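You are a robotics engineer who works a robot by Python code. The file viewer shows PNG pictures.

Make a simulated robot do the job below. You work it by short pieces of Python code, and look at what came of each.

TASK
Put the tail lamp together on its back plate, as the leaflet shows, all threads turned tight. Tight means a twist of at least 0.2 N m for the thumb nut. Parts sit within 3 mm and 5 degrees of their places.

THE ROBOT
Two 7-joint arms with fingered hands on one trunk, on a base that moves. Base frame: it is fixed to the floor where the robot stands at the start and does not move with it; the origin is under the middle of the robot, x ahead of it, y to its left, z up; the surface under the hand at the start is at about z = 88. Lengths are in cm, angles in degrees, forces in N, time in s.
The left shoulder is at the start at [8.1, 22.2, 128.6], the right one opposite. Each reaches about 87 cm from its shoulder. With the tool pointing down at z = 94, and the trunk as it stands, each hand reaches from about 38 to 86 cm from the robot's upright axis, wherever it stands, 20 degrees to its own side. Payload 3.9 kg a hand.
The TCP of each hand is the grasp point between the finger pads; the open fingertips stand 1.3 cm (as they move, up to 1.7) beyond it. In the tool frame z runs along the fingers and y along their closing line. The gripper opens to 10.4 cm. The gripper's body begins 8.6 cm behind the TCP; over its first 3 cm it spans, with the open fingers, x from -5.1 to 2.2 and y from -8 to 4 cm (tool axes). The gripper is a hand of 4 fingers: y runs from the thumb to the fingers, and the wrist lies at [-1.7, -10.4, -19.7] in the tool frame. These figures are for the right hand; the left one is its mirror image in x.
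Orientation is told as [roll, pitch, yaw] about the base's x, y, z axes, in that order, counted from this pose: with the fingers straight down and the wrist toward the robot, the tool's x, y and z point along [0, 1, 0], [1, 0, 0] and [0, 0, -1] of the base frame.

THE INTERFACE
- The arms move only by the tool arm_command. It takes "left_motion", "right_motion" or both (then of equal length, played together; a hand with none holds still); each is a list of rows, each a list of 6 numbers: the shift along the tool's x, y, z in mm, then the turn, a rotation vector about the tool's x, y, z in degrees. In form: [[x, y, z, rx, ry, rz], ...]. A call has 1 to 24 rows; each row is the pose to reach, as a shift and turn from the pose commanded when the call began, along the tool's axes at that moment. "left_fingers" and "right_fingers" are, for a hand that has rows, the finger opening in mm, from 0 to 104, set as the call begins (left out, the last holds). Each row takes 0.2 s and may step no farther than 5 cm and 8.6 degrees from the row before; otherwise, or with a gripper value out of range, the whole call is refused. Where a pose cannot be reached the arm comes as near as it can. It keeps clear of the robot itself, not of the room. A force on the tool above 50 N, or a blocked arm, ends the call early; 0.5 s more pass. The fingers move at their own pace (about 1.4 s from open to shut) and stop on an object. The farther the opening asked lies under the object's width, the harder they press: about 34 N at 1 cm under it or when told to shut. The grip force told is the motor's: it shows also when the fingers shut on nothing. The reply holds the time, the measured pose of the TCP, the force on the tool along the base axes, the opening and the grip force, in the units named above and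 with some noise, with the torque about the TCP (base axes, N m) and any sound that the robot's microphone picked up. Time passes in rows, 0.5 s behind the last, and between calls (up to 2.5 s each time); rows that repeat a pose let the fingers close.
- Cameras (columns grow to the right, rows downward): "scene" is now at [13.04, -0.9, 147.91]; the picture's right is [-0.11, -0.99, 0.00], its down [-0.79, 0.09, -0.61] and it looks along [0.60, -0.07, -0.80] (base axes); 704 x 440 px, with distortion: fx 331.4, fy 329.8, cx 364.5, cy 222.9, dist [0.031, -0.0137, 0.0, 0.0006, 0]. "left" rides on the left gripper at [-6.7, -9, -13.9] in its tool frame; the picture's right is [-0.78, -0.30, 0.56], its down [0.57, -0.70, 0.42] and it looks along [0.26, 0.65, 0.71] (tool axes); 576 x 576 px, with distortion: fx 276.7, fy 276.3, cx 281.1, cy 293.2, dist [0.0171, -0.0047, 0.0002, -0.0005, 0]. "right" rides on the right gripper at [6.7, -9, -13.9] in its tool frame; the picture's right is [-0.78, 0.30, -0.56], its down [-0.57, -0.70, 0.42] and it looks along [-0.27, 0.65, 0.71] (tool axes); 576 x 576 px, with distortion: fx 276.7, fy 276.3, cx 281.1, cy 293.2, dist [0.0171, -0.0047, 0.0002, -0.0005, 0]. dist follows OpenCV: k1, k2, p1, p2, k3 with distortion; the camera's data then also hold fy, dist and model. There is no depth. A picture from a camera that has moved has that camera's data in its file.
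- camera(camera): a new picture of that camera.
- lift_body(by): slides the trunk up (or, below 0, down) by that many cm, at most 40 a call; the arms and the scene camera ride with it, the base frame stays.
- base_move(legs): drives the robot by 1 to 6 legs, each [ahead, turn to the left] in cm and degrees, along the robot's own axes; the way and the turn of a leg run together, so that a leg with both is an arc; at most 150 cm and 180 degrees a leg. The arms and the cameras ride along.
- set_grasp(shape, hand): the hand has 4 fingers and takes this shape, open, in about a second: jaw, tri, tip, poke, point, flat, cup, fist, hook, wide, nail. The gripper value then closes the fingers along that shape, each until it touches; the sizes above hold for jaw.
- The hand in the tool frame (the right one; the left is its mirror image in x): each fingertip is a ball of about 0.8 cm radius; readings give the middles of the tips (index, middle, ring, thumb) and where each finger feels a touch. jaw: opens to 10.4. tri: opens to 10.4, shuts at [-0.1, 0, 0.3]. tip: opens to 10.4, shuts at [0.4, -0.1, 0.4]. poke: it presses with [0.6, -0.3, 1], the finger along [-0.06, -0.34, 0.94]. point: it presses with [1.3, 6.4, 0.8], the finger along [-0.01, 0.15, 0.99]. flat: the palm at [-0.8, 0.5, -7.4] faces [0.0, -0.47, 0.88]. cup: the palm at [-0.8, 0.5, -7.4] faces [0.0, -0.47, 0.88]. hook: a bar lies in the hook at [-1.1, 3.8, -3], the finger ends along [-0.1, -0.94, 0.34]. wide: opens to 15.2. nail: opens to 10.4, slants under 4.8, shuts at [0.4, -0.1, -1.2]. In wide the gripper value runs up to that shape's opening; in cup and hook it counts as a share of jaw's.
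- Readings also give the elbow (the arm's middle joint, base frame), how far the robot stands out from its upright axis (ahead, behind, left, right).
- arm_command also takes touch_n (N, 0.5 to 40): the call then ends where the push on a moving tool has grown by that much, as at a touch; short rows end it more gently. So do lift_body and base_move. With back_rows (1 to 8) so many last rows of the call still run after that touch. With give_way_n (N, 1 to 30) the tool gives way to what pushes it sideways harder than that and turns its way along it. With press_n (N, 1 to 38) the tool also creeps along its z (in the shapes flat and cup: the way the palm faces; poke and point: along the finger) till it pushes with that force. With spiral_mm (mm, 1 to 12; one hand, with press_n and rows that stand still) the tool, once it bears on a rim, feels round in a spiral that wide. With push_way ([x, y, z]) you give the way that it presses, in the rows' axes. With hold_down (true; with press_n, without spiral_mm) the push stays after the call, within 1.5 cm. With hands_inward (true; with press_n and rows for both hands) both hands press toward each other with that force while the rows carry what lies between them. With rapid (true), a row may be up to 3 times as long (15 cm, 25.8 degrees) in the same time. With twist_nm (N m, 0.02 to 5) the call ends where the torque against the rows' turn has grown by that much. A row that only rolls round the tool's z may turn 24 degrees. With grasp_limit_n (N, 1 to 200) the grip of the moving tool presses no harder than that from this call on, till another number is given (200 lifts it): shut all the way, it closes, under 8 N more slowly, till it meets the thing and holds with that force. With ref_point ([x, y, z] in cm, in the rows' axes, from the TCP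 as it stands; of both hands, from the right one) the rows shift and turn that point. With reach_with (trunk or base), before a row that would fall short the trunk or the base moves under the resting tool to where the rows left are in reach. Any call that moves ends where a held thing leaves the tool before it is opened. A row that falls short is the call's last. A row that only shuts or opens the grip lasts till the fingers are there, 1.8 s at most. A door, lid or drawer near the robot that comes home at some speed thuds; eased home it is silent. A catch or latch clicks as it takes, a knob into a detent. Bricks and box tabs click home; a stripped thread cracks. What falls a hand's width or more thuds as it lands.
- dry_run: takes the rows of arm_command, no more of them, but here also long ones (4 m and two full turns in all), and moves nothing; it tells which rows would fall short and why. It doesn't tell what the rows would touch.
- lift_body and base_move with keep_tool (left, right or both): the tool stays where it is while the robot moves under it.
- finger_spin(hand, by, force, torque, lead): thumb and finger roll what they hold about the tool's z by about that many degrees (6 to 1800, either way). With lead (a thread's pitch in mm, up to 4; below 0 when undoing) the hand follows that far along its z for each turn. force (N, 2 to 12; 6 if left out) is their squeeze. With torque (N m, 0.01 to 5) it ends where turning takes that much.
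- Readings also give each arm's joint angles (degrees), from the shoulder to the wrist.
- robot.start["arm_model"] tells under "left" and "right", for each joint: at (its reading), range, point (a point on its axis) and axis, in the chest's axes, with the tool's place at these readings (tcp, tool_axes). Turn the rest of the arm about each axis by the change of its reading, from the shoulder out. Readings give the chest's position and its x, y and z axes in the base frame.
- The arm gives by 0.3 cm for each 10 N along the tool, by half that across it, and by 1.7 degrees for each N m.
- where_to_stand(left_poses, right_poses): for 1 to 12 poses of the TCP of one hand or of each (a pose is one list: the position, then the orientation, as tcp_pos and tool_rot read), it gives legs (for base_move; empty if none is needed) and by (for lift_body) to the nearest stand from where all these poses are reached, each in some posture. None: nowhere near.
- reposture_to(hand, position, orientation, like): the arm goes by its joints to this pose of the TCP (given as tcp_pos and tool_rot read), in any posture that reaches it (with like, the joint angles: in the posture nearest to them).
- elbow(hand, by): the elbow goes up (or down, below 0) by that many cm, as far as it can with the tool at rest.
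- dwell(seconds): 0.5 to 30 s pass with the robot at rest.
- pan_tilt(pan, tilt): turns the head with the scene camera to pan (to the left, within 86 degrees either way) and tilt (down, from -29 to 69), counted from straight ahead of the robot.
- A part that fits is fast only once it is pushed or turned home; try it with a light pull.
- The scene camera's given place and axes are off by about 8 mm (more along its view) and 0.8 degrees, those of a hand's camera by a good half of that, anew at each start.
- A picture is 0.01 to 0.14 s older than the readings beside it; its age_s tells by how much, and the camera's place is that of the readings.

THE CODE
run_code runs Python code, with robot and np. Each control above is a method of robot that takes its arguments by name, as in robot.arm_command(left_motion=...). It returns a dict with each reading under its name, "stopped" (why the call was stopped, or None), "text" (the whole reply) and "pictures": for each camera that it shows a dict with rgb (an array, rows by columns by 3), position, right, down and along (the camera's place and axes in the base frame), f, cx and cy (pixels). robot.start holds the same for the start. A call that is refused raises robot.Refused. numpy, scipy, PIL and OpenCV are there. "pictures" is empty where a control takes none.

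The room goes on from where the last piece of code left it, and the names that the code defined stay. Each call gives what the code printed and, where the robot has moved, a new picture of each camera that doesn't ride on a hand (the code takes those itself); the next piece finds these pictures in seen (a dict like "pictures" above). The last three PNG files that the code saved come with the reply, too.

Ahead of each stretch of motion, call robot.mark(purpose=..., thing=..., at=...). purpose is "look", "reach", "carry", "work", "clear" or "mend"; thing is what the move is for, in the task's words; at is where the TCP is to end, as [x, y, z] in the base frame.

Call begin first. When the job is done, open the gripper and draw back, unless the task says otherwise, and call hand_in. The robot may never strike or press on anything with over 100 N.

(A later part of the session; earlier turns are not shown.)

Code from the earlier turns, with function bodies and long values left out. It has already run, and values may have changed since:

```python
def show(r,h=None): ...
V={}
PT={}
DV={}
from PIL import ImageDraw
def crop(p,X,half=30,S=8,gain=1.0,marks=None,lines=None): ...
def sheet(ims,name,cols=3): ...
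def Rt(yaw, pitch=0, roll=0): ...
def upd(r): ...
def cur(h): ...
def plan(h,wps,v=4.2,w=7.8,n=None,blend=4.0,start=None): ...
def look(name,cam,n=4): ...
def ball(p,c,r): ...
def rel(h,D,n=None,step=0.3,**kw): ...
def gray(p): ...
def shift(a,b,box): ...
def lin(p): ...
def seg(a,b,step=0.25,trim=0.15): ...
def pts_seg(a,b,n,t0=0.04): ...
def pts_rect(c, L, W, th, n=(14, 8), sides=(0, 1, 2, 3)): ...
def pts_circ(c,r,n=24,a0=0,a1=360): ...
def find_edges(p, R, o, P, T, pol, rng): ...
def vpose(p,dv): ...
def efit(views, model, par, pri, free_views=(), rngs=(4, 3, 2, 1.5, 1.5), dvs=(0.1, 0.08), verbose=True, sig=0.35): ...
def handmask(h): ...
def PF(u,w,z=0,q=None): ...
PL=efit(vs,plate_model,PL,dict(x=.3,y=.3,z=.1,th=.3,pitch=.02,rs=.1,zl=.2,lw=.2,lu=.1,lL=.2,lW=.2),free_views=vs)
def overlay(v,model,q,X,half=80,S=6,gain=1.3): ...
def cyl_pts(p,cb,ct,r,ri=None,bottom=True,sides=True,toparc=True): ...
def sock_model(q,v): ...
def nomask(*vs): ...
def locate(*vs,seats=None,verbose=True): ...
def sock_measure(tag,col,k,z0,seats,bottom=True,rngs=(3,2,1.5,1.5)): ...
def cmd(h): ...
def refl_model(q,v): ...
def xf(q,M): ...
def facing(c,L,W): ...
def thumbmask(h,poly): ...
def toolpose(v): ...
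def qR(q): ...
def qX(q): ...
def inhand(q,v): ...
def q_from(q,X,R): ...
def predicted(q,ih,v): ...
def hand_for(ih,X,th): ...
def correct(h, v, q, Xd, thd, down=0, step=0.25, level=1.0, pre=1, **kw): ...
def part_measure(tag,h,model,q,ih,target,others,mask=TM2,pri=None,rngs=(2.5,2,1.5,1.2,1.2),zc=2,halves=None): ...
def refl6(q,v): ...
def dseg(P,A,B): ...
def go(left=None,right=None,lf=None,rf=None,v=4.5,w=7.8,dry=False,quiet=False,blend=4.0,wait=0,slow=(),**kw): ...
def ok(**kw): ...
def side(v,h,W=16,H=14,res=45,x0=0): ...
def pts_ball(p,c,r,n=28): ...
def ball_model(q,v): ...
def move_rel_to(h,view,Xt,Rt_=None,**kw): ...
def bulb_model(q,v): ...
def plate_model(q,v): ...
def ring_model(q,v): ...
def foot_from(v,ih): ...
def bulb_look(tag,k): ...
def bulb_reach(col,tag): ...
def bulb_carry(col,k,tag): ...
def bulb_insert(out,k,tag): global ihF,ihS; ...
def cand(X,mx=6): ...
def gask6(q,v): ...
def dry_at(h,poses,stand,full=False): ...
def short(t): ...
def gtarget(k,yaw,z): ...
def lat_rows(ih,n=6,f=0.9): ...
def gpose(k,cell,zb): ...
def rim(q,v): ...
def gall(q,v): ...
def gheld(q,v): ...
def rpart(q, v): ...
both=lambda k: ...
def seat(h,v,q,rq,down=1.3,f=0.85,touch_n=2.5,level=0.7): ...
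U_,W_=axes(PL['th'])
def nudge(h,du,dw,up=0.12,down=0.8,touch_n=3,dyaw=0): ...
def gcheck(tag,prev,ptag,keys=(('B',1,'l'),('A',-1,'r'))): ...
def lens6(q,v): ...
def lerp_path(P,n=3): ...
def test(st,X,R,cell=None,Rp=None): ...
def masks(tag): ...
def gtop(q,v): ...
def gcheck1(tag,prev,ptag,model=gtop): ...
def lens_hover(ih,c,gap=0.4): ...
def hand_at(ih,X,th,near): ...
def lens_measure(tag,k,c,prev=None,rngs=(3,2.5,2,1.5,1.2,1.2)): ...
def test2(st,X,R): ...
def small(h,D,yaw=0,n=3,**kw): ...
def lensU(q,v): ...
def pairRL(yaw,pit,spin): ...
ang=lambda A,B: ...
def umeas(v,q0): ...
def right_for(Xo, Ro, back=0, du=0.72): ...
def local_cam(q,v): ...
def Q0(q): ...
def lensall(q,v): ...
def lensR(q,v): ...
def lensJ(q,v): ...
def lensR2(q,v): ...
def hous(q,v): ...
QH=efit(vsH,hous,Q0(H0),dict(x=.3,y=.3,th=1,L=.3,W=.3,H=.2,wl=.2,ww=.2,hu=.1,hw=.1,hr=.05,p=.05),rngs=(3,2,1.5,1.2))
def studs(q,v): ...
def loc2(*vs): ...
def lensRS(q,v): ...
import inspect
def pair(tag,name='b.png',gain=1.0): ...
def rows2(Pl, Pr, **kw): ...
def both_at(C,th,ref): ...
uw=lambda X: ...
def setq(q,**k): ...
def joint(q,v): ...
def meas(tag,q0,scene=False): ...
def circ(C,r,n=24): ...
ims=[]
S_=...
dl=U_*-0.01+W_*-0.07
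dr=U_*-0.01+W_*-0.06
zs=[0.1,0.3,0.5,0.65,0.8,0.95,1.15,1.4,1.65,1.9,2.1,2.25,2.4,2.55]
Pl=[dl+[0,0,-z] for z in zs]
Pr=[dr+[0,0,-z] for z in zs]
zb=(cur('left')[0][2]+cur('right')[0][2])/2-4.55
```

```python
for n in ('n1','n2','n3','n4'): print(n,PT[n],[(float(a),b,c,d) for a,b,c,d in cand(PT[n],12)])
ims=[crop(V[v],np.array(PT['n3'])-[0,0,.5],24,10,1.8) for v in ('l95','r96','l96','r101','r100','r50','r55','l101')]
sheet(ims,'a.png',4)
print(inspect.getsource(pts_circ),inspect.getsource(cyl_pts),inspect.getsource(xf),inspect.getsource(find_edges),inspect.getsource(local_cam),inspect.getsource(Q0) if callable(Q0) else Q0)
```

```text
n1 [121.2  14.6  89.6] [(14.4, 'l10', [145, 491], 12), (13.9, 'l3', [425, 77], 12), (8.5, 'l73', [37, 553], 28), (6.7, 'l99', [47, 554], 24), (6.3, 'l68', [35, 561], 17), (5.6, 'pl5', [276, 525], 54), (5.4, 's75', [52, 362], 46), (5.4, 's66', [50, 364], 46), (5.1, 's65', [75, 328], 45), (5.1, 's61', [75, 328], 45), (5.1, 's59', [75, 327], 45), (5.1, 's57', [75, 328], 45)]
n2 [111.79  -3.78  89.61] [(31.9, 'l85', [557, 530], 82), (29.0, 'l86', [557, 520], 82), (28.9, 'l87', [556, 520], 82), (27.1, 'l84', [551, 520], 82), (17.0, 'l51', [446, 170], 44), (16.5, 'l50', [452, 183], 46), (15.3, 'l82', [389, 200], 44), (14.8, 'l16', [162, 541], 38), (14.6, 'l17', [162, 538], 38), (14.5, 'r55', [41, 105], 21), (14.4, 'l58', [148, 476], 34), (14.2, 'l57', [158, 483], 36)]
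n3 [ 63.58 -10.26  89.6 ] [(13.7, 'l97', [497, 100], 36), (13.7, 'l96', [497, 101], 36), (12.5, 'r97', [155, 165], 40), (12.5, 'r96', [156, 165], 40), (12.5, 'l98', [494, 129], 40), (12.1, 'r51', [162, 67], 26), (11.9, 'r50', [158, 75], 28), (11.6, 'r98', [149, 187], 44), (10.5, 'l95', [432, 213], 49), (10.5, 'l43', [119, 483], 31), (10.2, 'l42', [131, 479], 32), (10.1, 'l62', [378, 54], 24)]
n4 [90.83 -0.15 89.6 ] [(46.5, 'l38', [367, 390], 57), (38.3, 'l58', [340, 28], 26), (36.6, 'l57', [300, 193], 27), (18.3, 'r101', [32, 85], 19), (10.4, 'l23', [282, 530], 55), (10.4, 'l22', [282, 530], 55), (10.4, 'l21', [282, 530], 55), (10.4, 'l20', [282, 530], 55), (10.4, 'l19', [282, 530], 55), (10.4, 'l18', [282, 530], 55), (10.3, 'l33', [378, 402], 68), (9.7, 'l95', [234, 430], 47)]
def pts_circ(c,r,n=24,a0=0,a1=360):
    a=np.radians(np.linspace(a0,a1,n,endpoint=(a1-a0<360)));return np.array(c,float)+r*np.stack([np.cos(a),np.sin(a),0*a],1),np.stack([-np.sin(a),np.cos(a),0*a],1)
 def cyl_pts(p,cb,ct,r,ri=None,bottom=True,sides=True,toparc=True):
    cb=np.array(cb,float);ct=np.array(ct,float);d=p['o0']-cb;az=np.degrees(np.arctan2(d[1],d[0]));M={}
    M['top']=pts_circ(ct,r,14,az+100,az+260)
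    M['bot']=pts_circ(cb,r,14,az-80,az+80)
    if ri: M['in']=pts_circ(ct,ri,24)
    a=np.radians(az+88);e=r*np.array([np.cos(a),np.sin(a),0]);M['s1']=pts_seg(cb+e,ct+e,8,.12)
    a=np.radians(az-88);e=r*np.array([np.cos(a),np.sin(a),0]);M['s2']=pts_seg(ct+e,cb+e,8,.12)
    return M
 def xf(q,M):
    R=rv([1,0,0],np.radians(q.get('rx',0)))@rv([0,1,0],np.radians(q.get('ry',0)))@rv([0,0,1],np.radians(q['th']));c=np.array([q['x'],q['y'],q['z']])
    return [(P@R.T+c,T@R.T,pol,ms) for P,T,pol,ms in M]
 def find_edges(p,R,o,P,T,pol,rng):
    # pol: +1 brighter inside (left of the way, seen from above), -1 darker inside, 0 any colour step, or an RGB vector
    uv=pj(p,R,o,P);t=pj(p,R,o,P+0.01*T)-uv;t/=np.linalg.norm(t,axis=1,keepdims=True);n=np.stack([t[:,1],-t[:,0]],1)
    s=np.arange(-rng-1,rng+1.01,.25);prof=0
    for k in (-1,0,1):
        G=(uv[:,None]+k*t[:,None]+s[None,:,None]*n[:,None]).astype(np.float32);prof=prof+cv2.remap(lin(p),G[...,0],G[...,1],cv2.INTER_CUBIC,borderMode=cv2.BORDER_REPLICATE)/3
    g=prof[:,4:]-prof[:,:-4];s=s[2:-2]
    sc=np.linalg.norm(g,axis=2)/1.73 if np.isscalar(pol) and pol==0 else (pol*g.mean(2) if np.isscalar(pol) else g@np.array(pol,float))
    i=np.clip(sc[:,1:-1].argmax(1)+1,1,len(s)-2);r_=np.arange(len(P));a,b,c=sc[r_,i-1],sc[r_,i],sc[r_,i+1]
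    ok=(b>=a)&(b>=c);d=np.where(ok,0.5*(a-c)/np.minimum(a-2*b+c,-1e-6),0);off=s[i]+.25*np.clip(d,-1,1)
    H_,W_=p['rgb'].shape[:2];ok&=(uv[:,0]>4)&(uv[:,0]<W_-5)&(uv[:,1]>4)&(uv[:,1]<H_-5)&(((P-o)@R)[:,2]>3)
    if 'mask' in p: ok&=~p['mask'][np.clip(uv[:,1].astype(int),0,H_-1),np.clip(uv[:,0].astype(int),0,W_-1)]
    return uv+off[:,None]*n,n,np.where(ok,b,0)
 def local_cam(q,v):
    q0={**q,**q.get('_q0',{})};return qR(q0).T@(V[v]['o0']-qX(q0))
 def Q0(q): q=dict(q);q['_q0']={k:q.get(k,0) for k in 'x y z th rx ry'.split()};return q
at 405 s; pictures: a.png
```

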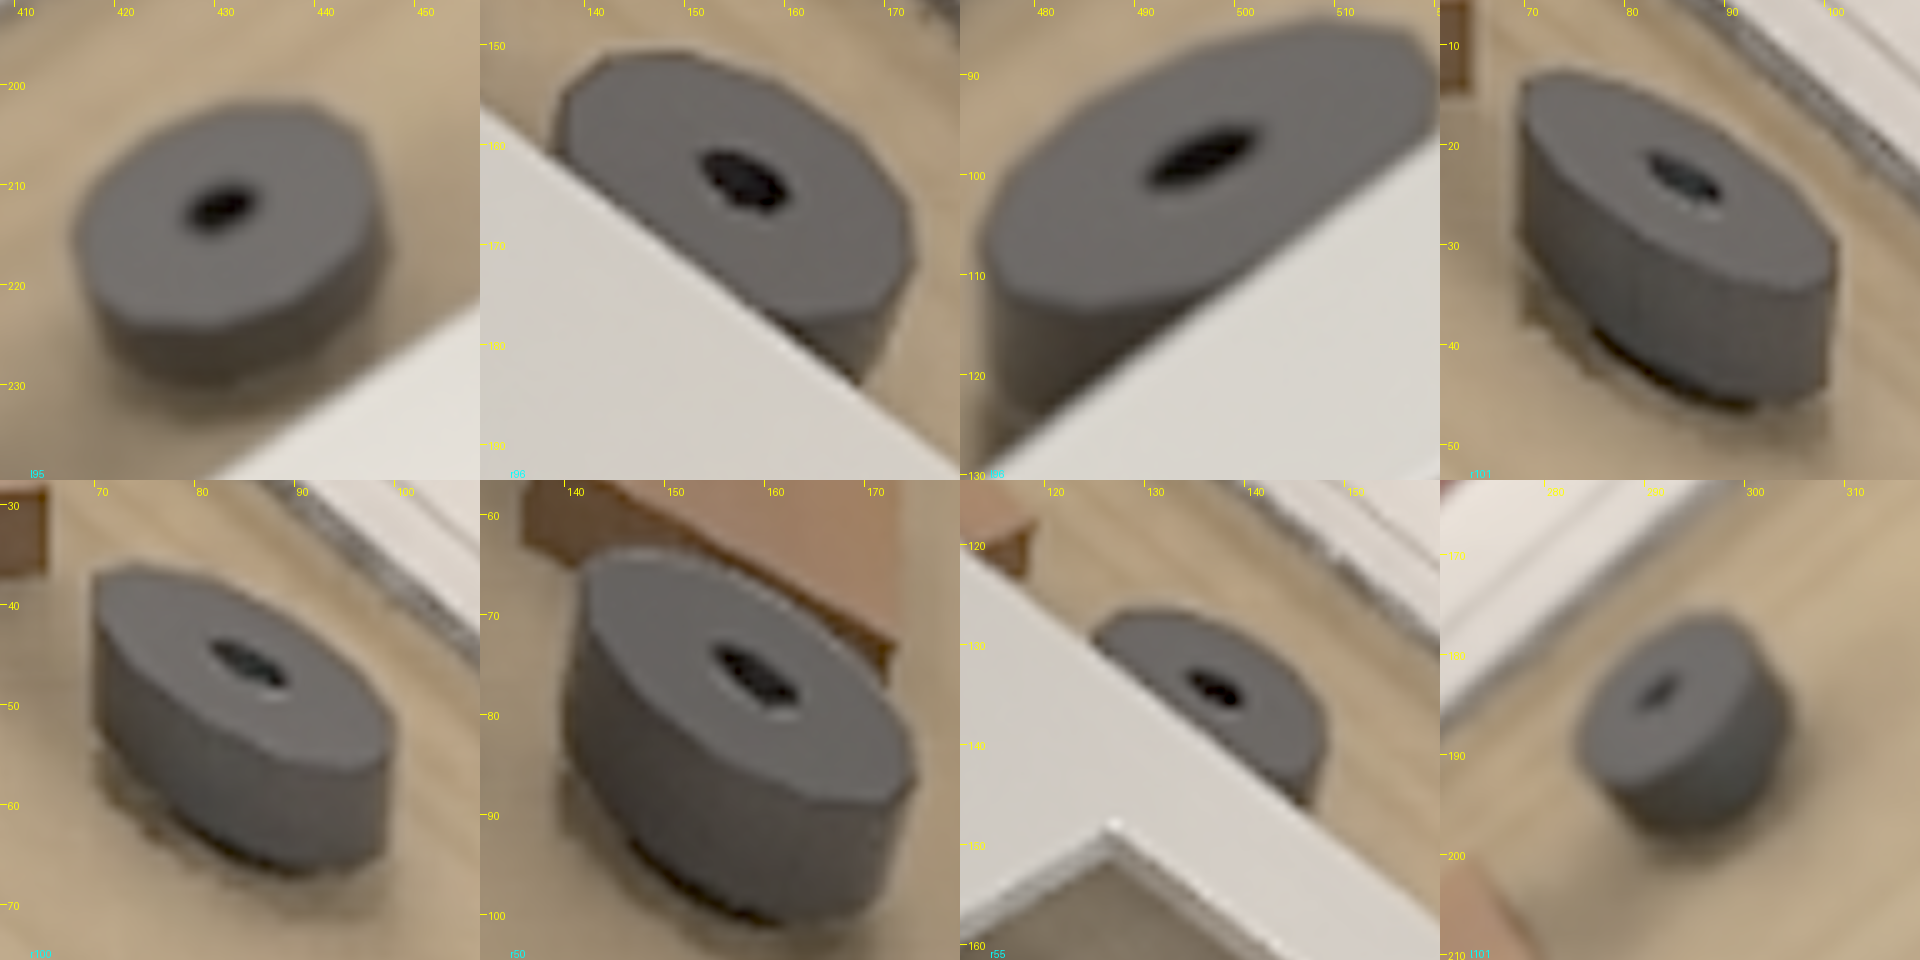

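```python
def nut(q,v):
    # origin: centre of the top face
    c=local_cam(q,v);az=np.degrees(np.arctan2(c[1],c[0]));r=q['r'];h=q['h'];M=[]
    M.append((*pts_circ([0,0,0],r,16,az+95,az+265),q.get('pol',-1),5))
    M.append((*pts_circ([0,0,0],r,14,az-75,az+75),1,2.0))
    M.append((*pts_circ([0,0,0],q['ri'],14),-1,4))
    if q.get('bot',1):
        M.append((*pts_circ([0,0,-h],r,10,az-75,az+75),-1,3))
        a=np.radians(az+88);e=r*np.array([np.cos(a),np.sin(a),0]);M.append((*pts_seg(e-[0,0,h],e,5,.15),-1,5))
        a=np.radians(az-88);e=r*np.array([np.cos(a),np.sin(a),0]);M.append((*pts_seg(e,e-[0,0,h],5,.15),-1,5))
    return xf(q,M)
for v in ('l95',): efit([v],hous,QH,{},free_views=[v])
N3=Q0(dict(x=63.58,y=-10.26,z=89.6,th=0,rx=0,ry=0,r=1.27,h=1.25,ri=0.32))
vs=['l95','r101','r100','r99','l101','l100','l99','r50']
N3=efit(vs,nut,N3,dict(x=.5,y=.5,z=.3,r=.1,h=.3,ri=.1),free_views=vs)
N3=Q0(N3)
for v in ('r101','r100','r99','l95','r96'): 
    efit([v],nut,N3,dict(x=.5,y=.5))
sheet([overlay(v,nut,N3,qX(N3)-[0,0,.5],24,10,1.6) for v in vs],'a.png',4)
ims=[crop(V[v],np.array(PT['n4'])-[0,0,.5],30,8,1.8) for v in ('l23','l20','l33','l95','s95','s50','s71','l96')]
sheet(ims,'b.png',4)
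```

```text
{}
   l95 n 146 in 114 med 0.18 dv [-0.   -0.01 -0.1   0.    0.02 -0.04]
{'x': '63.607+-0.050', 'y': '-10.413+-0.071', 'z': '89.534+-0.064', 'r': '1.300+-0.005', 'h': '1.163+-0.022', 'ri': '0.292+-0.007'}
   l95 n 59 in 55 med 0.13 dv [ 0.04 -0.01 -0.01  0.    0.02  0.  ]
   r101 n 64 in 55 med 0.14 dv [ 0.02  0.02  0.03 -0.01  0.02  0.  ]
   r100 n 62 in 56 med 0.15 dv [-0.07  0.01 -0.04  0.01 -0.03 -0.02]
   r99 n 64 in 58 med 0.14 dv [ 0.04 -0.08 -0.02  0.03  0.01  0.03]
   l101 n 59 in 53 med 0.19 dv [ 0.04 -0.04 -0.03  0.02  0.01  0.01]
   l100 n 59 in 54 med 0.16 dv [-0.04  0.02 -0.01 -0.   -0.02 -0.01]
   l99 n 58 in 55 med 0.11 dv [ 0.01  0.03 -0.01 -0.01  0.    0.  ]
   r50 n 57 in 40 med 0.28 dv [-0.01  0.02  0.05 -0.02  0.   -0.  ]
{'x': '63.610+-0.013', 'y': '-10.415+-0.016'}
   r101 n 64 in 55 med 0.14 dv [ 0.02  0.02  0.03 -0.01  0.02  0.  ]
{'x': '63.609+-0.013', 'y': '-10.417+-0.016'}
   r100 n 63 in 56 med 0.15 dv [-0.07  0.01 -0.04  0.01 -0.03 -0.02]
{'x': '63.609+-0.013', 'y': '-10.415+-0.016'}
   r99 n 64 in 60 med 0.14 dv [ 0.04 -0.08 -0.02  0.03  0.01  0.03]
{'x': '63.608+-0.009', 'y': '-10.415+-0.013'}
   l95 n 60 in 56 med 0.15 dv [ 0.04 -0.01 -0.01  0.    0.02  0.  ]
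{'x': '63.680+-0.011', 'y': '-10.477+-0.014'}
   r96 n 54 in 42 med 0.28 dv None
at 405 s; pictures: a.png, b.png
```

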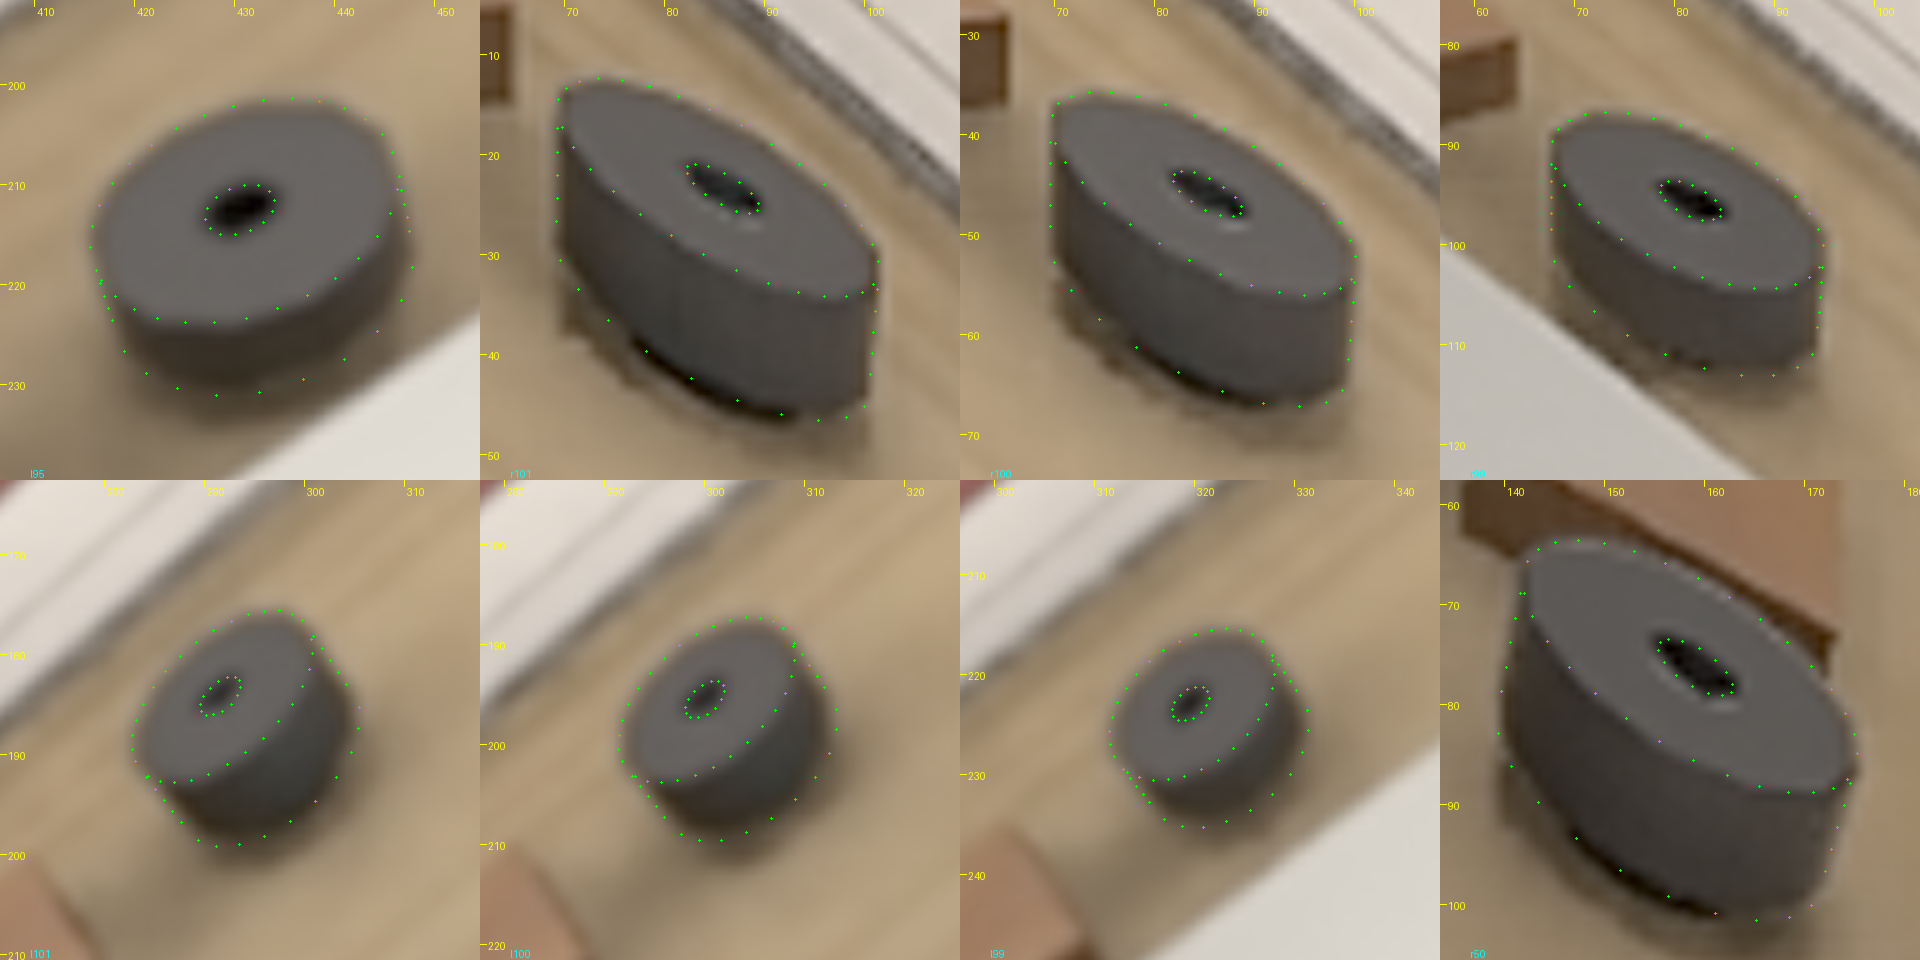

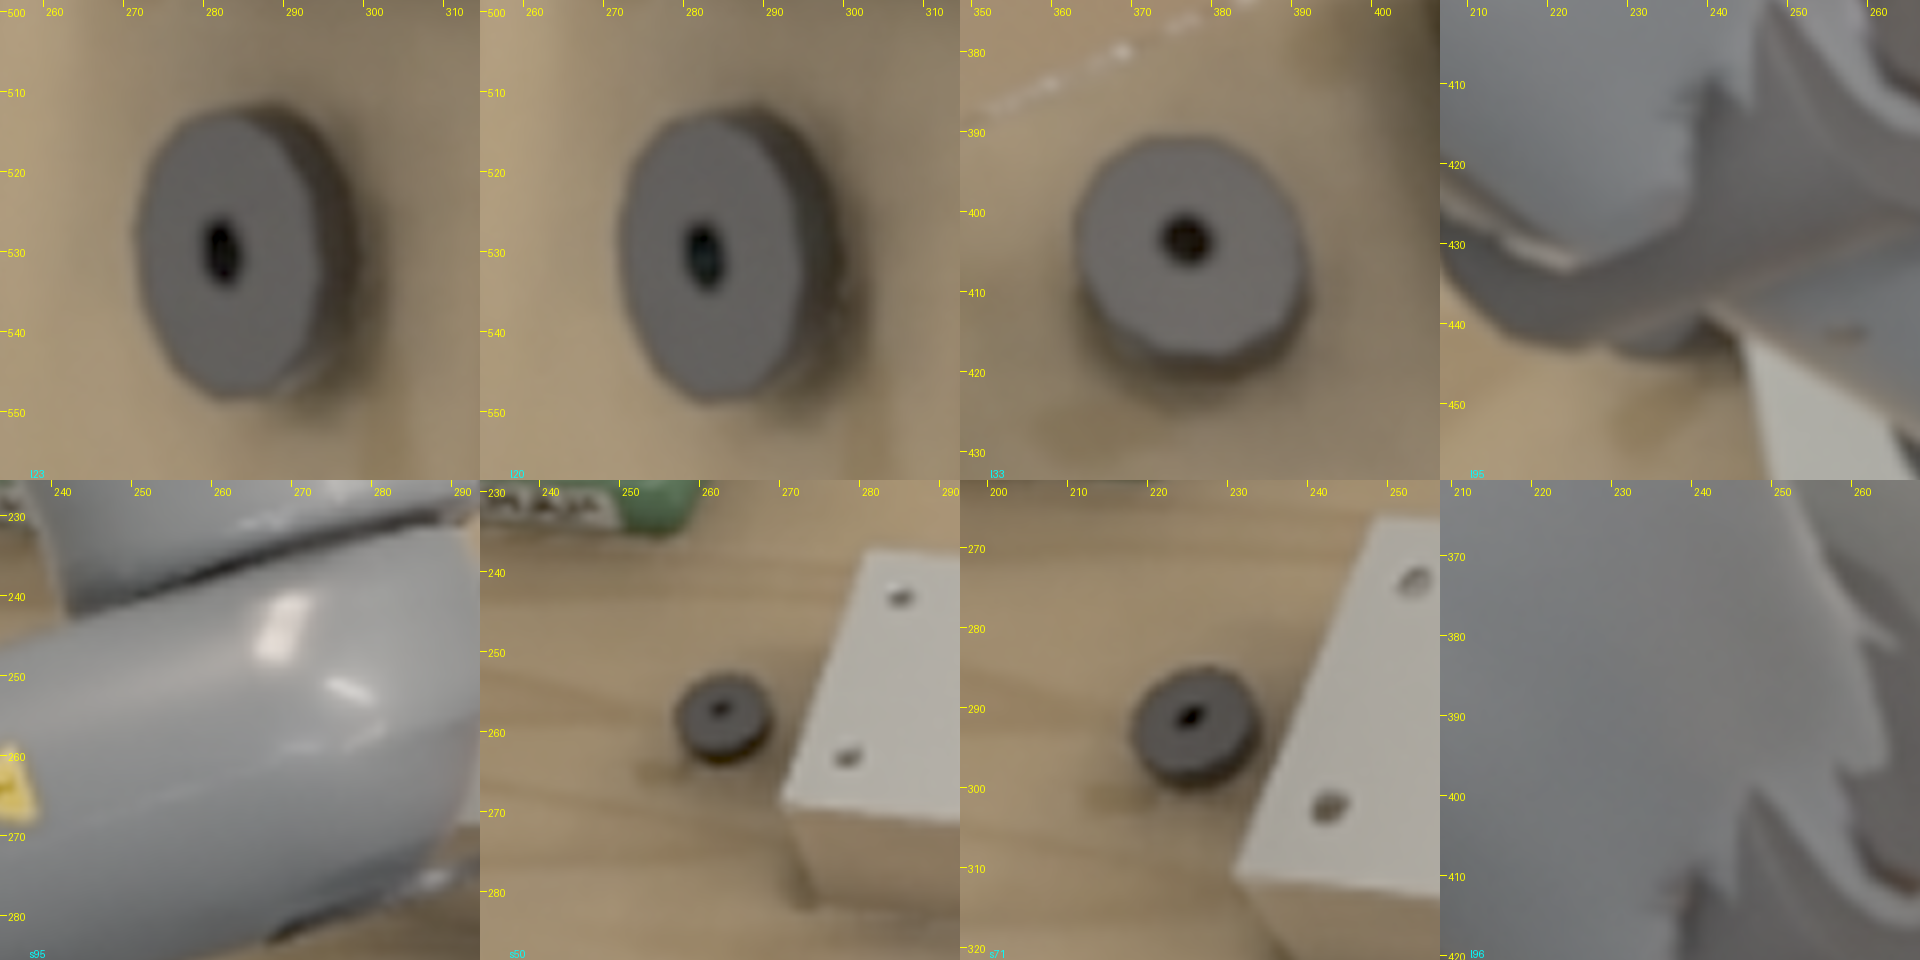

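```python
N4=Q0({**N3,'x':90.83,'y':-0.15,'z':89.55})
for v in ('l23','l33'): efit([v],nut,N4,dict(x=.5,y=.5))
XL,RL=cmd('left');XR,RR=cmd('right');print(XL,XR)
RLn=Rt(-80);RRn=Rt(-76)
HLn=np.array([90.4,1.5,96.5]);HRn=np.array([62.6,-6.8,96.5])
Lw=[(XL+[0,0,6.6],RL,2.5),(HLn+[-6,4,4.5],RLn),(HLn,RLn)];Rw=[(XR+[0,0,6.8],RR,2.5),(HRn+[-8,2.0,4.5],RRn),(HRn,RRn)]
pl=plan('left',Lw,4,7.8,start=(XL,RL));pr=plan('right',Rw,4,7.8,start=(XR,RR))
for p_ in (pl,pr): print(np.array([np.r_[uw(a[0]),uw(a[0]+a[1]@[0,-6.9,1.2])] for a in p_]).round(1))
ok(left=Lw,right=Rw,v=4)
for X_,y_ in ((PF(-18.62,2.61,7),-125),(PF(-18.62,2.61,7),-140),(PF(18.62,2.61,7),-55),(np.array([111.8,-3.8,89.4]),-62),(np.array([121.2,14.6,89.4]),-45)):
    print(X_,y_,dry_at('left',[(X_,Rt(y_))],(58.3,52.62,-85.6,133.85)))
```

```text
{'x': '90.863+-0.009', 'y': '-0.137+-0.011'}
   l23 n 63 in 53 med 0.18 dv [ 0.1  -0.05  0.09 -0.01  0.04  0.04]
{'x': '90.966+-0.011', 'y': '-0.023+-0.010'}
   l33 n 58 in 51 med 0.20 dv None
[69.03 11.82 94.6 ] [32.67  9.51 94.62]
[[ 18.3  -0.   96.1  18.3   6.9  94.9]
 [ 18.3  -0.   99.1  18.3   6.9  97.9]
 [ 20.6  -1.1 101.2  20.5   5.8 100. ]
 [ 23.9  -2.8 101.1  23.6   4.1  99.9]
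 [ 27.3  -4.4 101.1  26.8   2.5  99.9]
 [ 30.6  -6.  101.   30.    0.8  99.8]
 [ 33.7  -7.9 100.2  33.   -1.   99. ]
 [ 36.4  -9.8  98.5  35.7  -2.9  97.3]
 [ 38.1 -11.   97.2  37.3  -4.2  96. ]
 [ 38.9 -11.7  96.5  38.2  -4.8  95.3]]
[[-18.2   0.   96.1 -18.2   6.9  94.9]
 [-18.2   0.   99.  -18.2   6.9  97.8]
 [-16.4  -1.3 101.4 -16.5   5.6 100.2]
 [-13.4  -3.5 101.3 -13.7   3.4 100.1]
 [-10.5  -5.7 101.3 -10.9   1.2 100.1]
 [ -7.5  -7.9 101.2  -8.2  -1.1 100. ]
 [ -4.6 -10.1 101.1  -5.4  -3.3  99.9]
 [ -1.6 -12.3 101.1  -2.6  -5.5  99.9]
 [  1.4 -14.5 100.9   0.2  -7.7  99.7]
 [  4.5 -16.1  99.9   3.3  -9.3  98.7]
 [  7.6 -17.2  98.3   6.3 -10.4  97.1]
 [  9.6 -17.8  97.1   8.4 -11.1  95.9]
 [ 10.7 -18.2  96.5   9.4 -11.4  95.3]]
13 rows: every row is in reach
left fingertips at the last pose, as now bent (base frame): [[90.2, -3.5, 96.0], [92.3, -3.0, 96.1], [93.3, 2.4, 102.9], [89.6, 6.1, 96.2]]
right fingertips at the last pose, as now bent (base frame): [[64.8, -11.2, 96.0], [62.7, -11.6, 96.1], [59.6, -7.0, 102.9], [61.4, -2.1, 96.2]]
[32.04 12.04 96.97] -125 left hand would fall short: row 1 (row 1: the arm would meet the other arm; short by 11.4 cm and 12.0 degrees; the last pose is in reach with the trunk moved by -20.0 cm; with reach_with the robot looks for a place from which the rows are in reach)
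[32.04 12.04 96.97] -140 left hand would fall short: row 1 (row 1: the arm would meet the other arm; short by 8.2 cm and 12.0 degrees; the last pose is in reach with the trunk moved by -10.0 cm; with reach_with the robot looks for a place from which the rows are in reach)
[69.21 14.45 96.97] -55 every row is in reach
[111.8  -3.8  89.4] -62 every row is in reach
[121.2  14.6  89.4] -45 every row is in reach
at 405 s; pictures: scene
```

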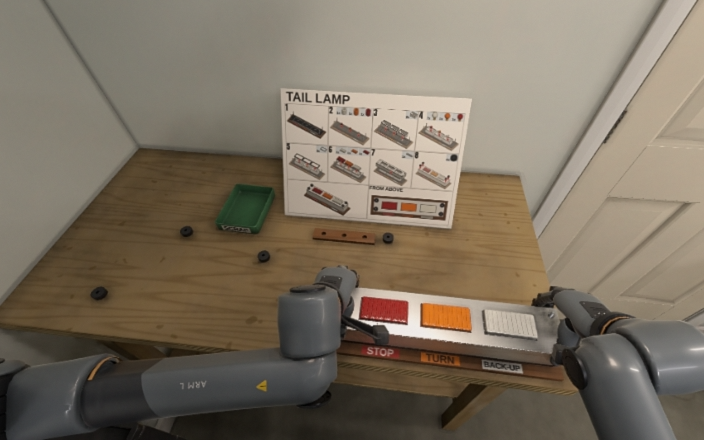

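```python
robot.mark(purpose='clear',thing='housing',at=(XR+[0,0,6.8]).round(1).tolist())
r=upd(robot.arm_command(left_motion=[[0,0,0.6,0,0,0]]*2,right_motion=[[0,0,0.6,0,0,0]]*2,left_fingers=104,right_fingers=104));show(r)
look('l102','left');look('r102','right')
q102=meas('102',setq(QH,x=PL['x'],y=PL['y'],z=90.1,th=3.7))
if min(r['left_finger_gap'],r['right_finger_gap'])>8.9 and q102['z']<90.3:
    robot.mark(purpose='reach',thing='thumb nut',at=[63.6,-10.4,89.4])
    r=go(left=Lw,right=Rw,v=4)
    look('s103','scene');look('l103','left');look('r103','right');pair('103')
    crop(V['s103'],PF(0,0,4),130,5,1.2).save('a.png')
```

```text
{'clock': 410.2, 'stopped': None, 'robot x, y, heading': [58.3, 52.62, -85.6], 'chest position': [58.34, 52.57, 133.83]}
left pos [68.98 11.82 94.61] rot [ -0.2  -0.1 -86.5] F [ 0.3 -0.1  0.9] T [ 0.03 -0.04 -0.02] gap 9.31 grip 0.0 q [ 20.3  48.1 -69.5 128.9  -2.5 -80.3  81.4]
right pos [32.73  9.56 94.62] rot [ -0.2   0.1 -86.4] F [-0.2  0.   0.4] T [0.02 0.02 0.02] gap 10.32 grip 0.0 q [-26.1  20.2  -8.2 132.7   7.3 -67.4  14.9]
  > left joints allow a turn about the tool's z of: [280.0, -70.0]
  > right joints allow a turn about the tool's z of: [60.0, -240.0]
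  > stops so far: 1
{}
   l102 n 43 in 42 med 0.12 dv [ 0.01 -0.09 -0.04  0.02  0.01 -0.  ]
{}
   r102 n 42 in 42 med 0.19 dv [-0.07 -0.06 -0.02  0.01 -0.01  0.02]
{'x': '50.842+-0.011', 'y': '10.708+-0.031', 'z': '90.152+-0.031', 'th': '3.489+-0.119', 'rx': '0.100+-0.143', 'ry': '-0.002+-0.148'}
   l102 n 85 in 77 med 0.14 dv [ 0.01 -0.09 -0.04  0.02  0.01 -0.  ]
{'x': '50.827+-0.013', 'y': '10.574+-0.034', 'z': '90.074+-0.034', 'th': '3.392+-0.129', 'rx': '-0.028+-0.153', 'ry': '0.215+-0.159'}
   r102 n 85 in 62 med 0.09 dv [-0.07 -0.06 -0.02  0.01 -0.01  0.02]
{'x': '50.842+-0.007', 'y': '10.638+-0.013', 'z': '90.124+-0.010', 'th': '3.747+-0.034', 'rx': '-0.137+-0.095', 'ry': '-0.077+-0.049'}
   l102 n 85 in 70 med 0.18 dv [ 0.01 -0.09 -0.04  0.02  0.01 -0.  ]
   r102 n 85 in 59 med 0.18 dv [-0.07 -0.06 -0.02  0.01 -0.01  0.02]
{'x': '50.849+-0.010', 'y': '10.649+-0.017', 'z': '90.127+-0.032', 'th': '3.753+-0.050', 'rx': '-0.001+-0.118', 'ry': '-0.137+-0.094'}
   l102 n 128 in 113 med 0.14 dv [-0.   -0.1  -0.04 -0.01  0.02 -0.05]
   r102 n 126 in 104 med 0.17 dv [-0.08 -0.05 -0.01  0.05 -0.02 -0.  ]
end 1 holes off [[0.044, 0.022, 95.587], [0.041, 0.018, 95.586]]
end -1 holes off [[0.046, -0.006, 95.498], [0.043, -0.009, 95.498]]
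{'clock': 418.0, 'stopped': None, 'robot x, y, heading': [58.3, 52.62, -85.6], 'chest position': [58.35, 52.55, 133.79]}
left pos [90.48  1.61 96.56] rot [  0.    0.2 -80.3] F [-0.1  0.8  0. ] T [0.   0.02 0.03] gap 9.31 grip 0.0 q [ 15.8  69.7 -45.5 118.4  23.3 -56.3  67.8]
right pos [62.68 -6.64 96.45] rot [ -0.2   0.  -76. ] F [-1.2  0.5  0.1] T [0.02 0.01 0.01] gap 10.32 grip 0.1 q [ 26.7  12.5 -42.   92.4   3.1 -74.   42.2]
  > left joints allow a turn about the tool's z of: [220.0, -110.0]
  > right joints allow a turn about the tool's z of: [70.0, -130.0]
  > stops so far: 1
13 rows; off by {'left': array([0.08, 0.11, 0.06]), 'right': array([ 0.08,  0.16, -0.05])} elbows [107.58, 41.55, 123.09] [35.08, 28.0, 109.28]
at 422 s; pictures: scene, b.png, a.png
```

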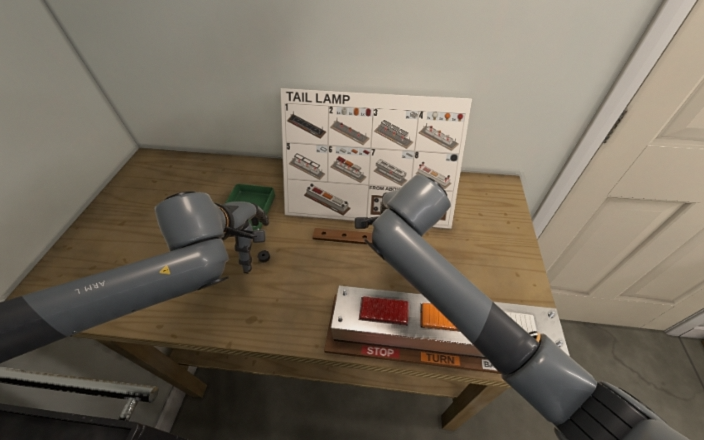

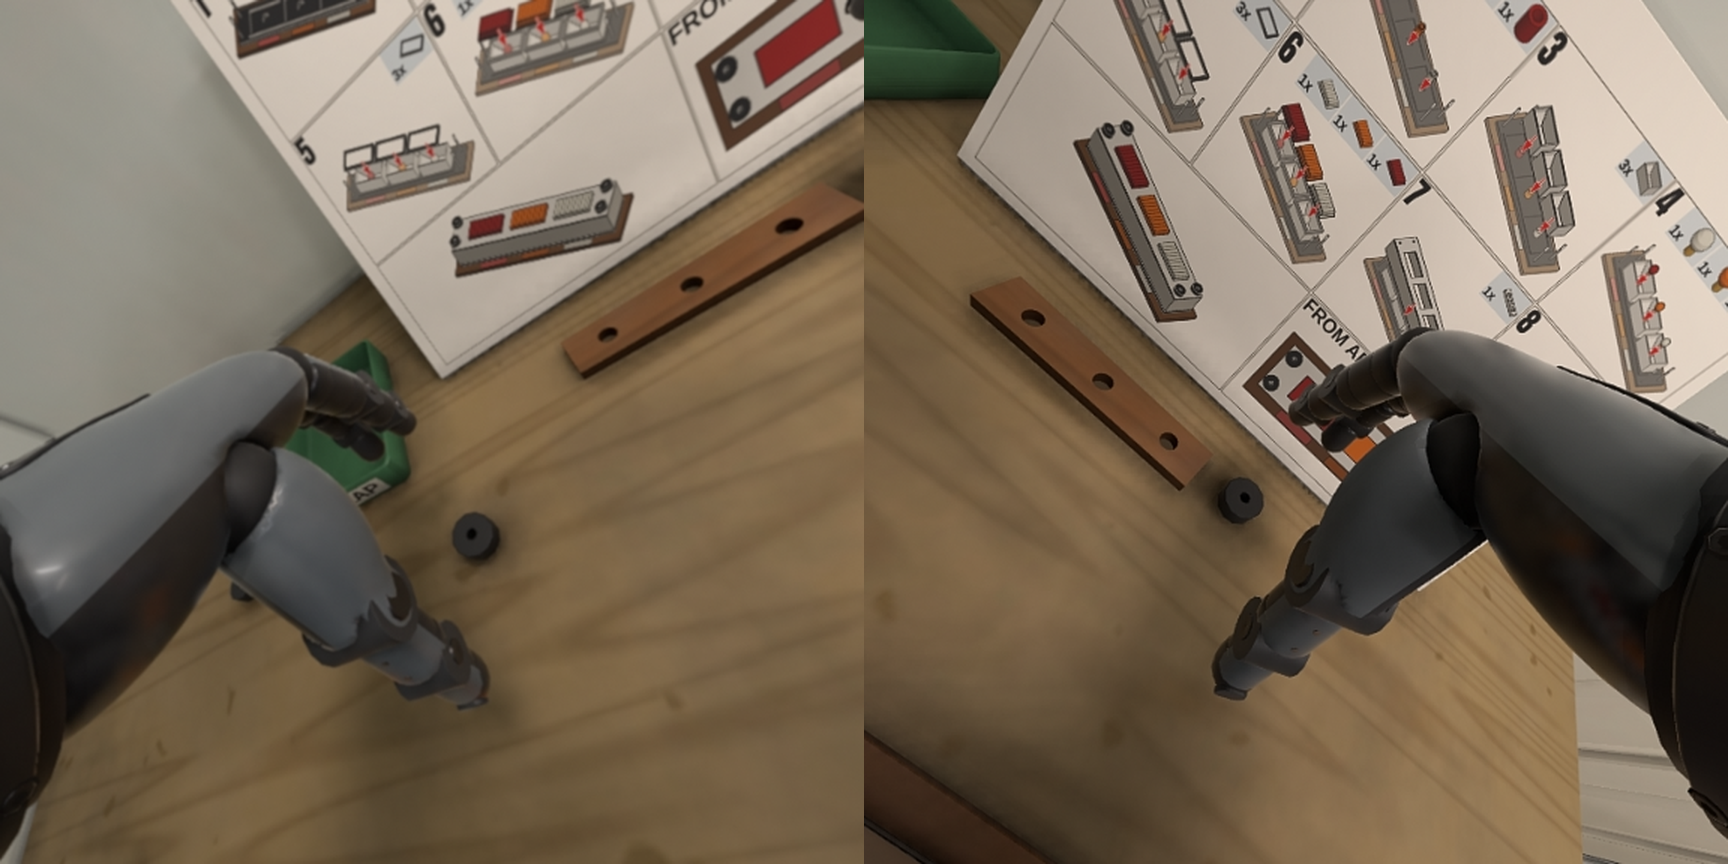

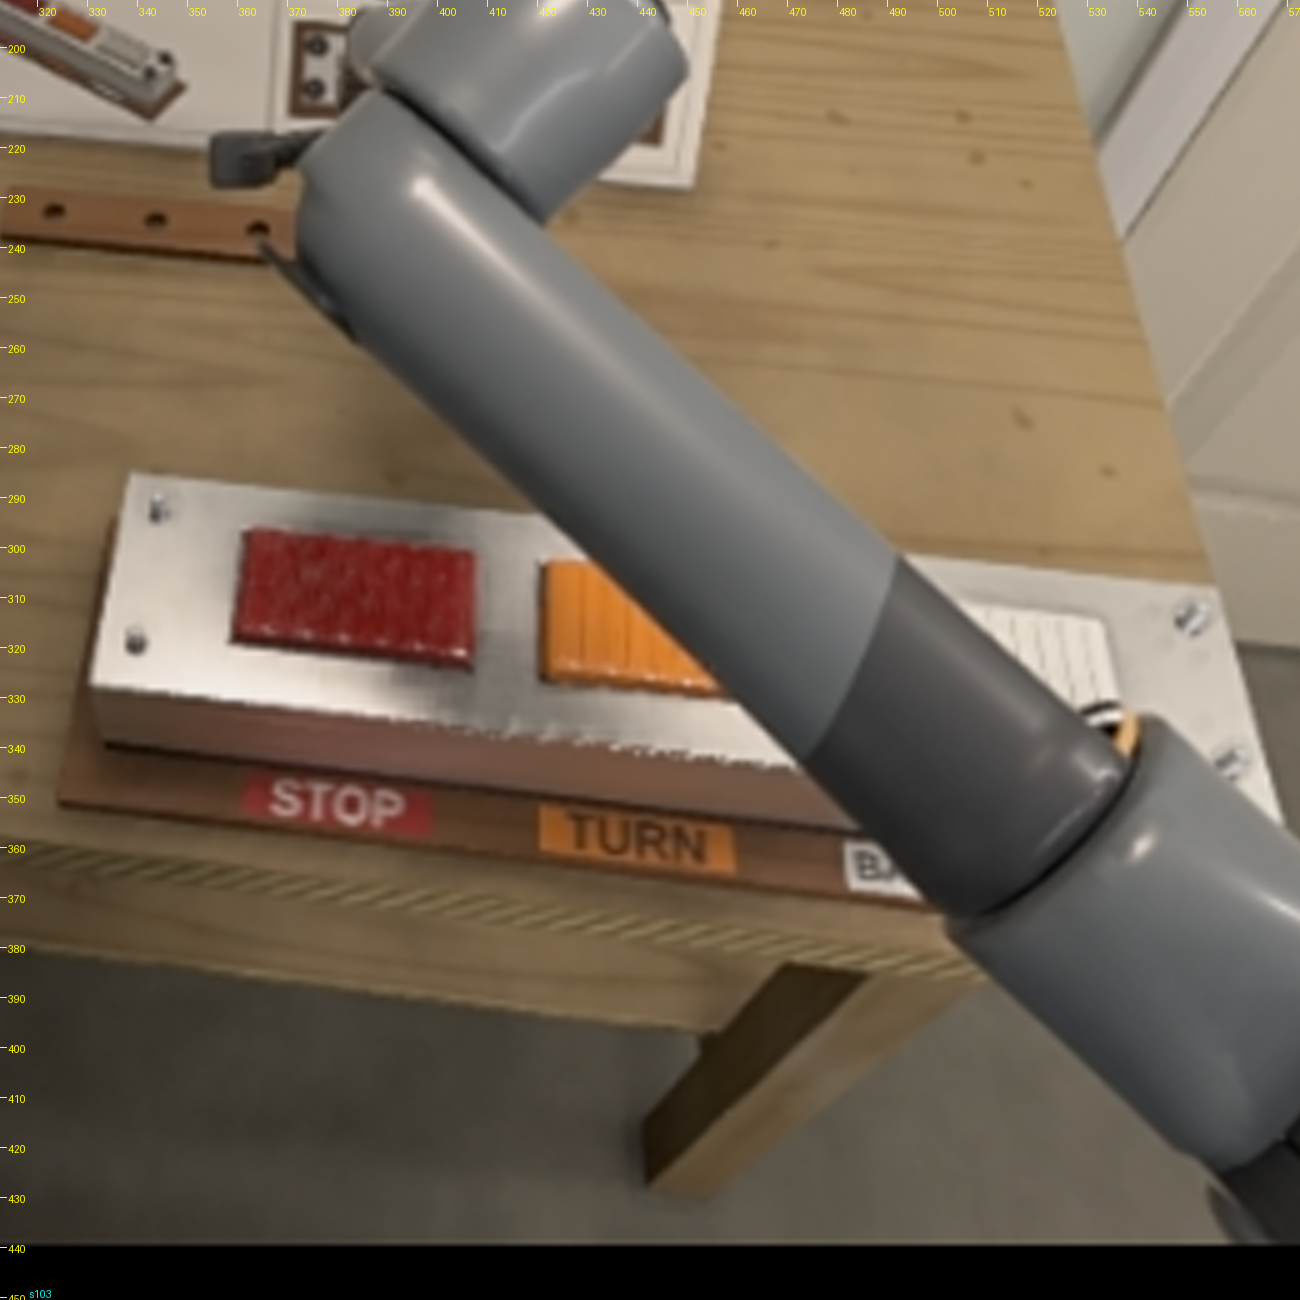

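```python
N4=Q0(efit(['l103'],nut,N4,dict(x=.5,y=.5)));N3r=Q0(efit(['r103'],nut,{**N3,'z':89.55},dict(x=.5,y=.5)))
for h in ('left','right'):
    r=upd(robot.set_grasp(shape='tip',hand=h));print(r['stopped'],r[h+'_finger_gap'],r[h+'_fingertips'])
show(r)
look('l104','left');look('r104','right');pair('104')
```

```text
{'x': '90.856+-0.011', 'y': '-0.220+-0.010'}
   l103 n 62 in 58 med 0.22 dv None
{'x': '63.488+-0.010', 'y': '-10.455+-0.011'}
   r103 n 64 in 58 med 0.23 dv None
None 8.89 [[-1.24, 5.72, 0.27], [1.13, -0.31, -4.11], [3.03, -0.67, -5.41], [-0.01, -5.97, 0.09]]
None 9.82 [[1.17, 5.77, 0.29], [-1.16, -0.28, -4.31], [-2.98, -0.73, -5.41], [-0.02, -5.88, 0.08]]
{'clock': 426.2, 'stopped': None, 'robot x, y, heading': [58.3, 52.62, -85.6], 'chest position': [58.36, 52.56, 133.8]}
left pos [90.49  1.63 96.57] rot [  0.    0.2 -80.3] F [0.  0.  0.1] T [0.02 0.01 0.02] gap 8.89 grip 0.1 q [ 15.8  69.7 -45.5 118.5  23.2 -56.3  67.9]
right pos [62.54 -6.66 96.42] rot [ -0.1   0.  -75.9] F [-0.7 -0.1  0.4] T [0.02 0.01 0.  ] gap 9.82 grip 0.0 q [ 26.6  12.5 -41.9  92.4   3.1 -73.8  42.2]
  > stops so far: 1
at 429 s; pictures: scene, b.png
```

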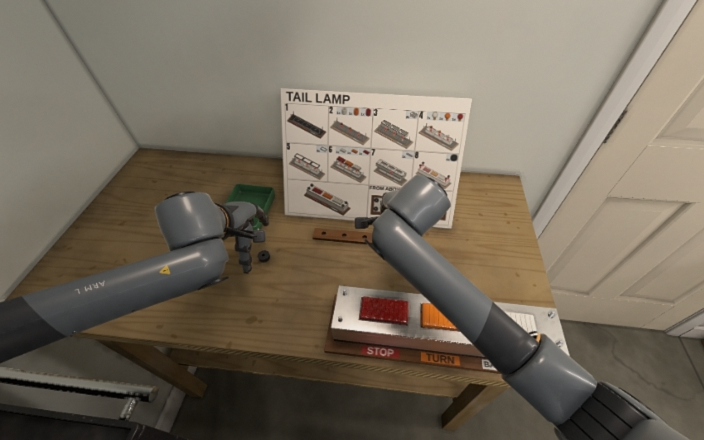

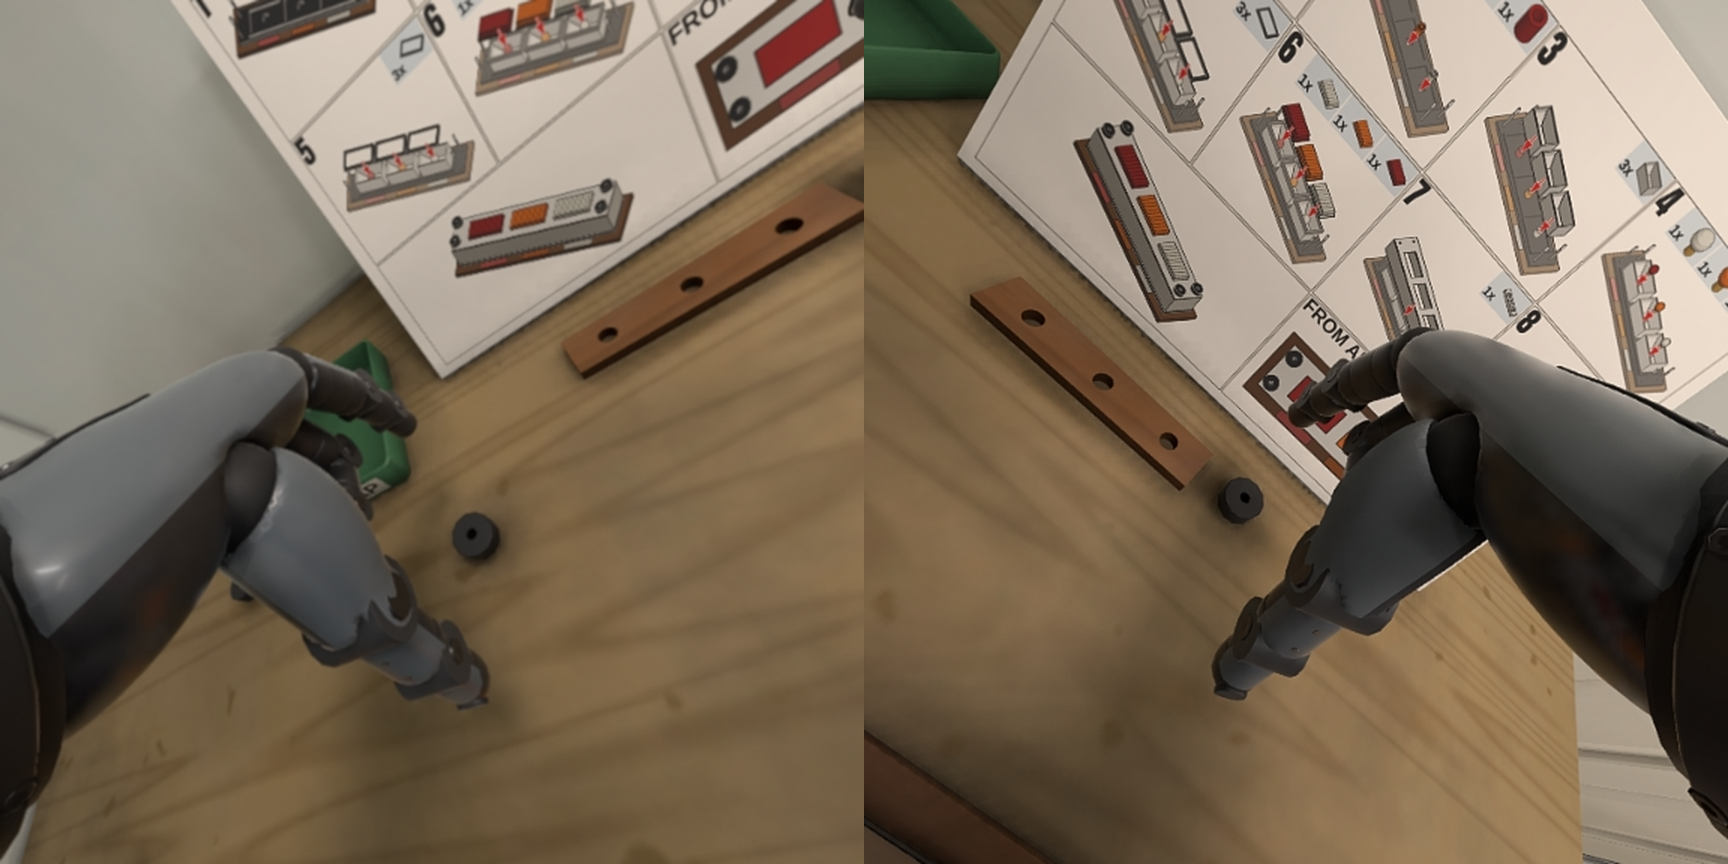

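```python
def pinch_at(h,P,R,dz=0,px=0.45,py=-0.05):
    return np.array(P,float)-R@[(-px if h=='left' else px),py,0]+[0,0,dz]
G4=pinch_at('left',[N4['x'],N4['y'],89.45],RLn);G3=pinch_at('right',[63.55,-10.44,89.45],RRn)
r=go(left=[(G4+[0,0,2.0],RLn)],right=[(G3+[0,0,2.0],RRn)],lf=38,rf=38,v=1.8)
print(r['left_fingertips'],r['right_fingertips'])
look('l105','left');look('r105','right');pair('105',gain=1.4)
a=efit(['l105'],nut,N4,dict(x=.5,y=.5));b=efit(['r105'],nut,N3r,dict(x=.5,y=.5))
print(inhand(a,'l105')[0],inhand(b,'r105')[0])
sheet([overlay('l105',nut,a,qX(a),50,8,1.6),overlay('r105',nut,b,qX(b),50,8,1.6)],'a.png',2)
```

```text
{'clock': 434.4, 'stopped': None, 'robot x, y, heading': [58.3, 52.62, -85.6], 'chest position': [58.35, 52.54, 133.88]}
left pos [91.14 -0.14 91.46] rot [  0.    0.2 -80.3] F [-0.2  0.1 -1.3] T [ 0.01 -0.01  0.02] gap 3.76 grip 0.1 q [ 16.7  62.6 -48.8 107.5  19.2 -51.1  66.2]
right pos [ 63.24 -10.63  91.21] rot [ -0.1   0.  -75.9] F [-0.7 -0.9  0.4] T [-0.03  0.01  0.02] gap 3.77 grip 0.0 q [ 32.7  11.9 -45.5  76.4   6.2 -62.3  45.1]
  > left joints allow a turn about the tool's z of: [40.0, -120.0]
  > right joints allow a turn about the tool's z of: [70.0, -90.0]
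  > stops so far: 1
6 rows; off by {'left': array([-0.17,  0.05,  0.01]), 'right': array([ 0.11, -0.03, -0.24])} elbows [105.87, 40.85, 119.91] [35.82, 25.31, 110.79]
[[-0.91, 2.25, 0.4], [1.09, -0.38, -4.66], [3.03, -0.67, -5.41], [-0.02, -2.8, 0.34]] [[0.92, 2.48, 0.32], [-1.09, -0.28, -4.55], [-2.98, -0.73, -5.41], [0.0, -2.9, 0.31]]
{'x': '90.838+-0.009', 'y': '-0.068+-0.010'}
   l105 n 60 in 48 med 0.27 dv None
{'x': '63.479+-0.009', 'y': '-10.488+-0.009'}
   r105 n 59 in 49 med 0.26 dv None
[-0.37 -0.19  1.79] [0.47 0.02 1.99]
at 434 s; pictures: scene, b.png, a.png
```

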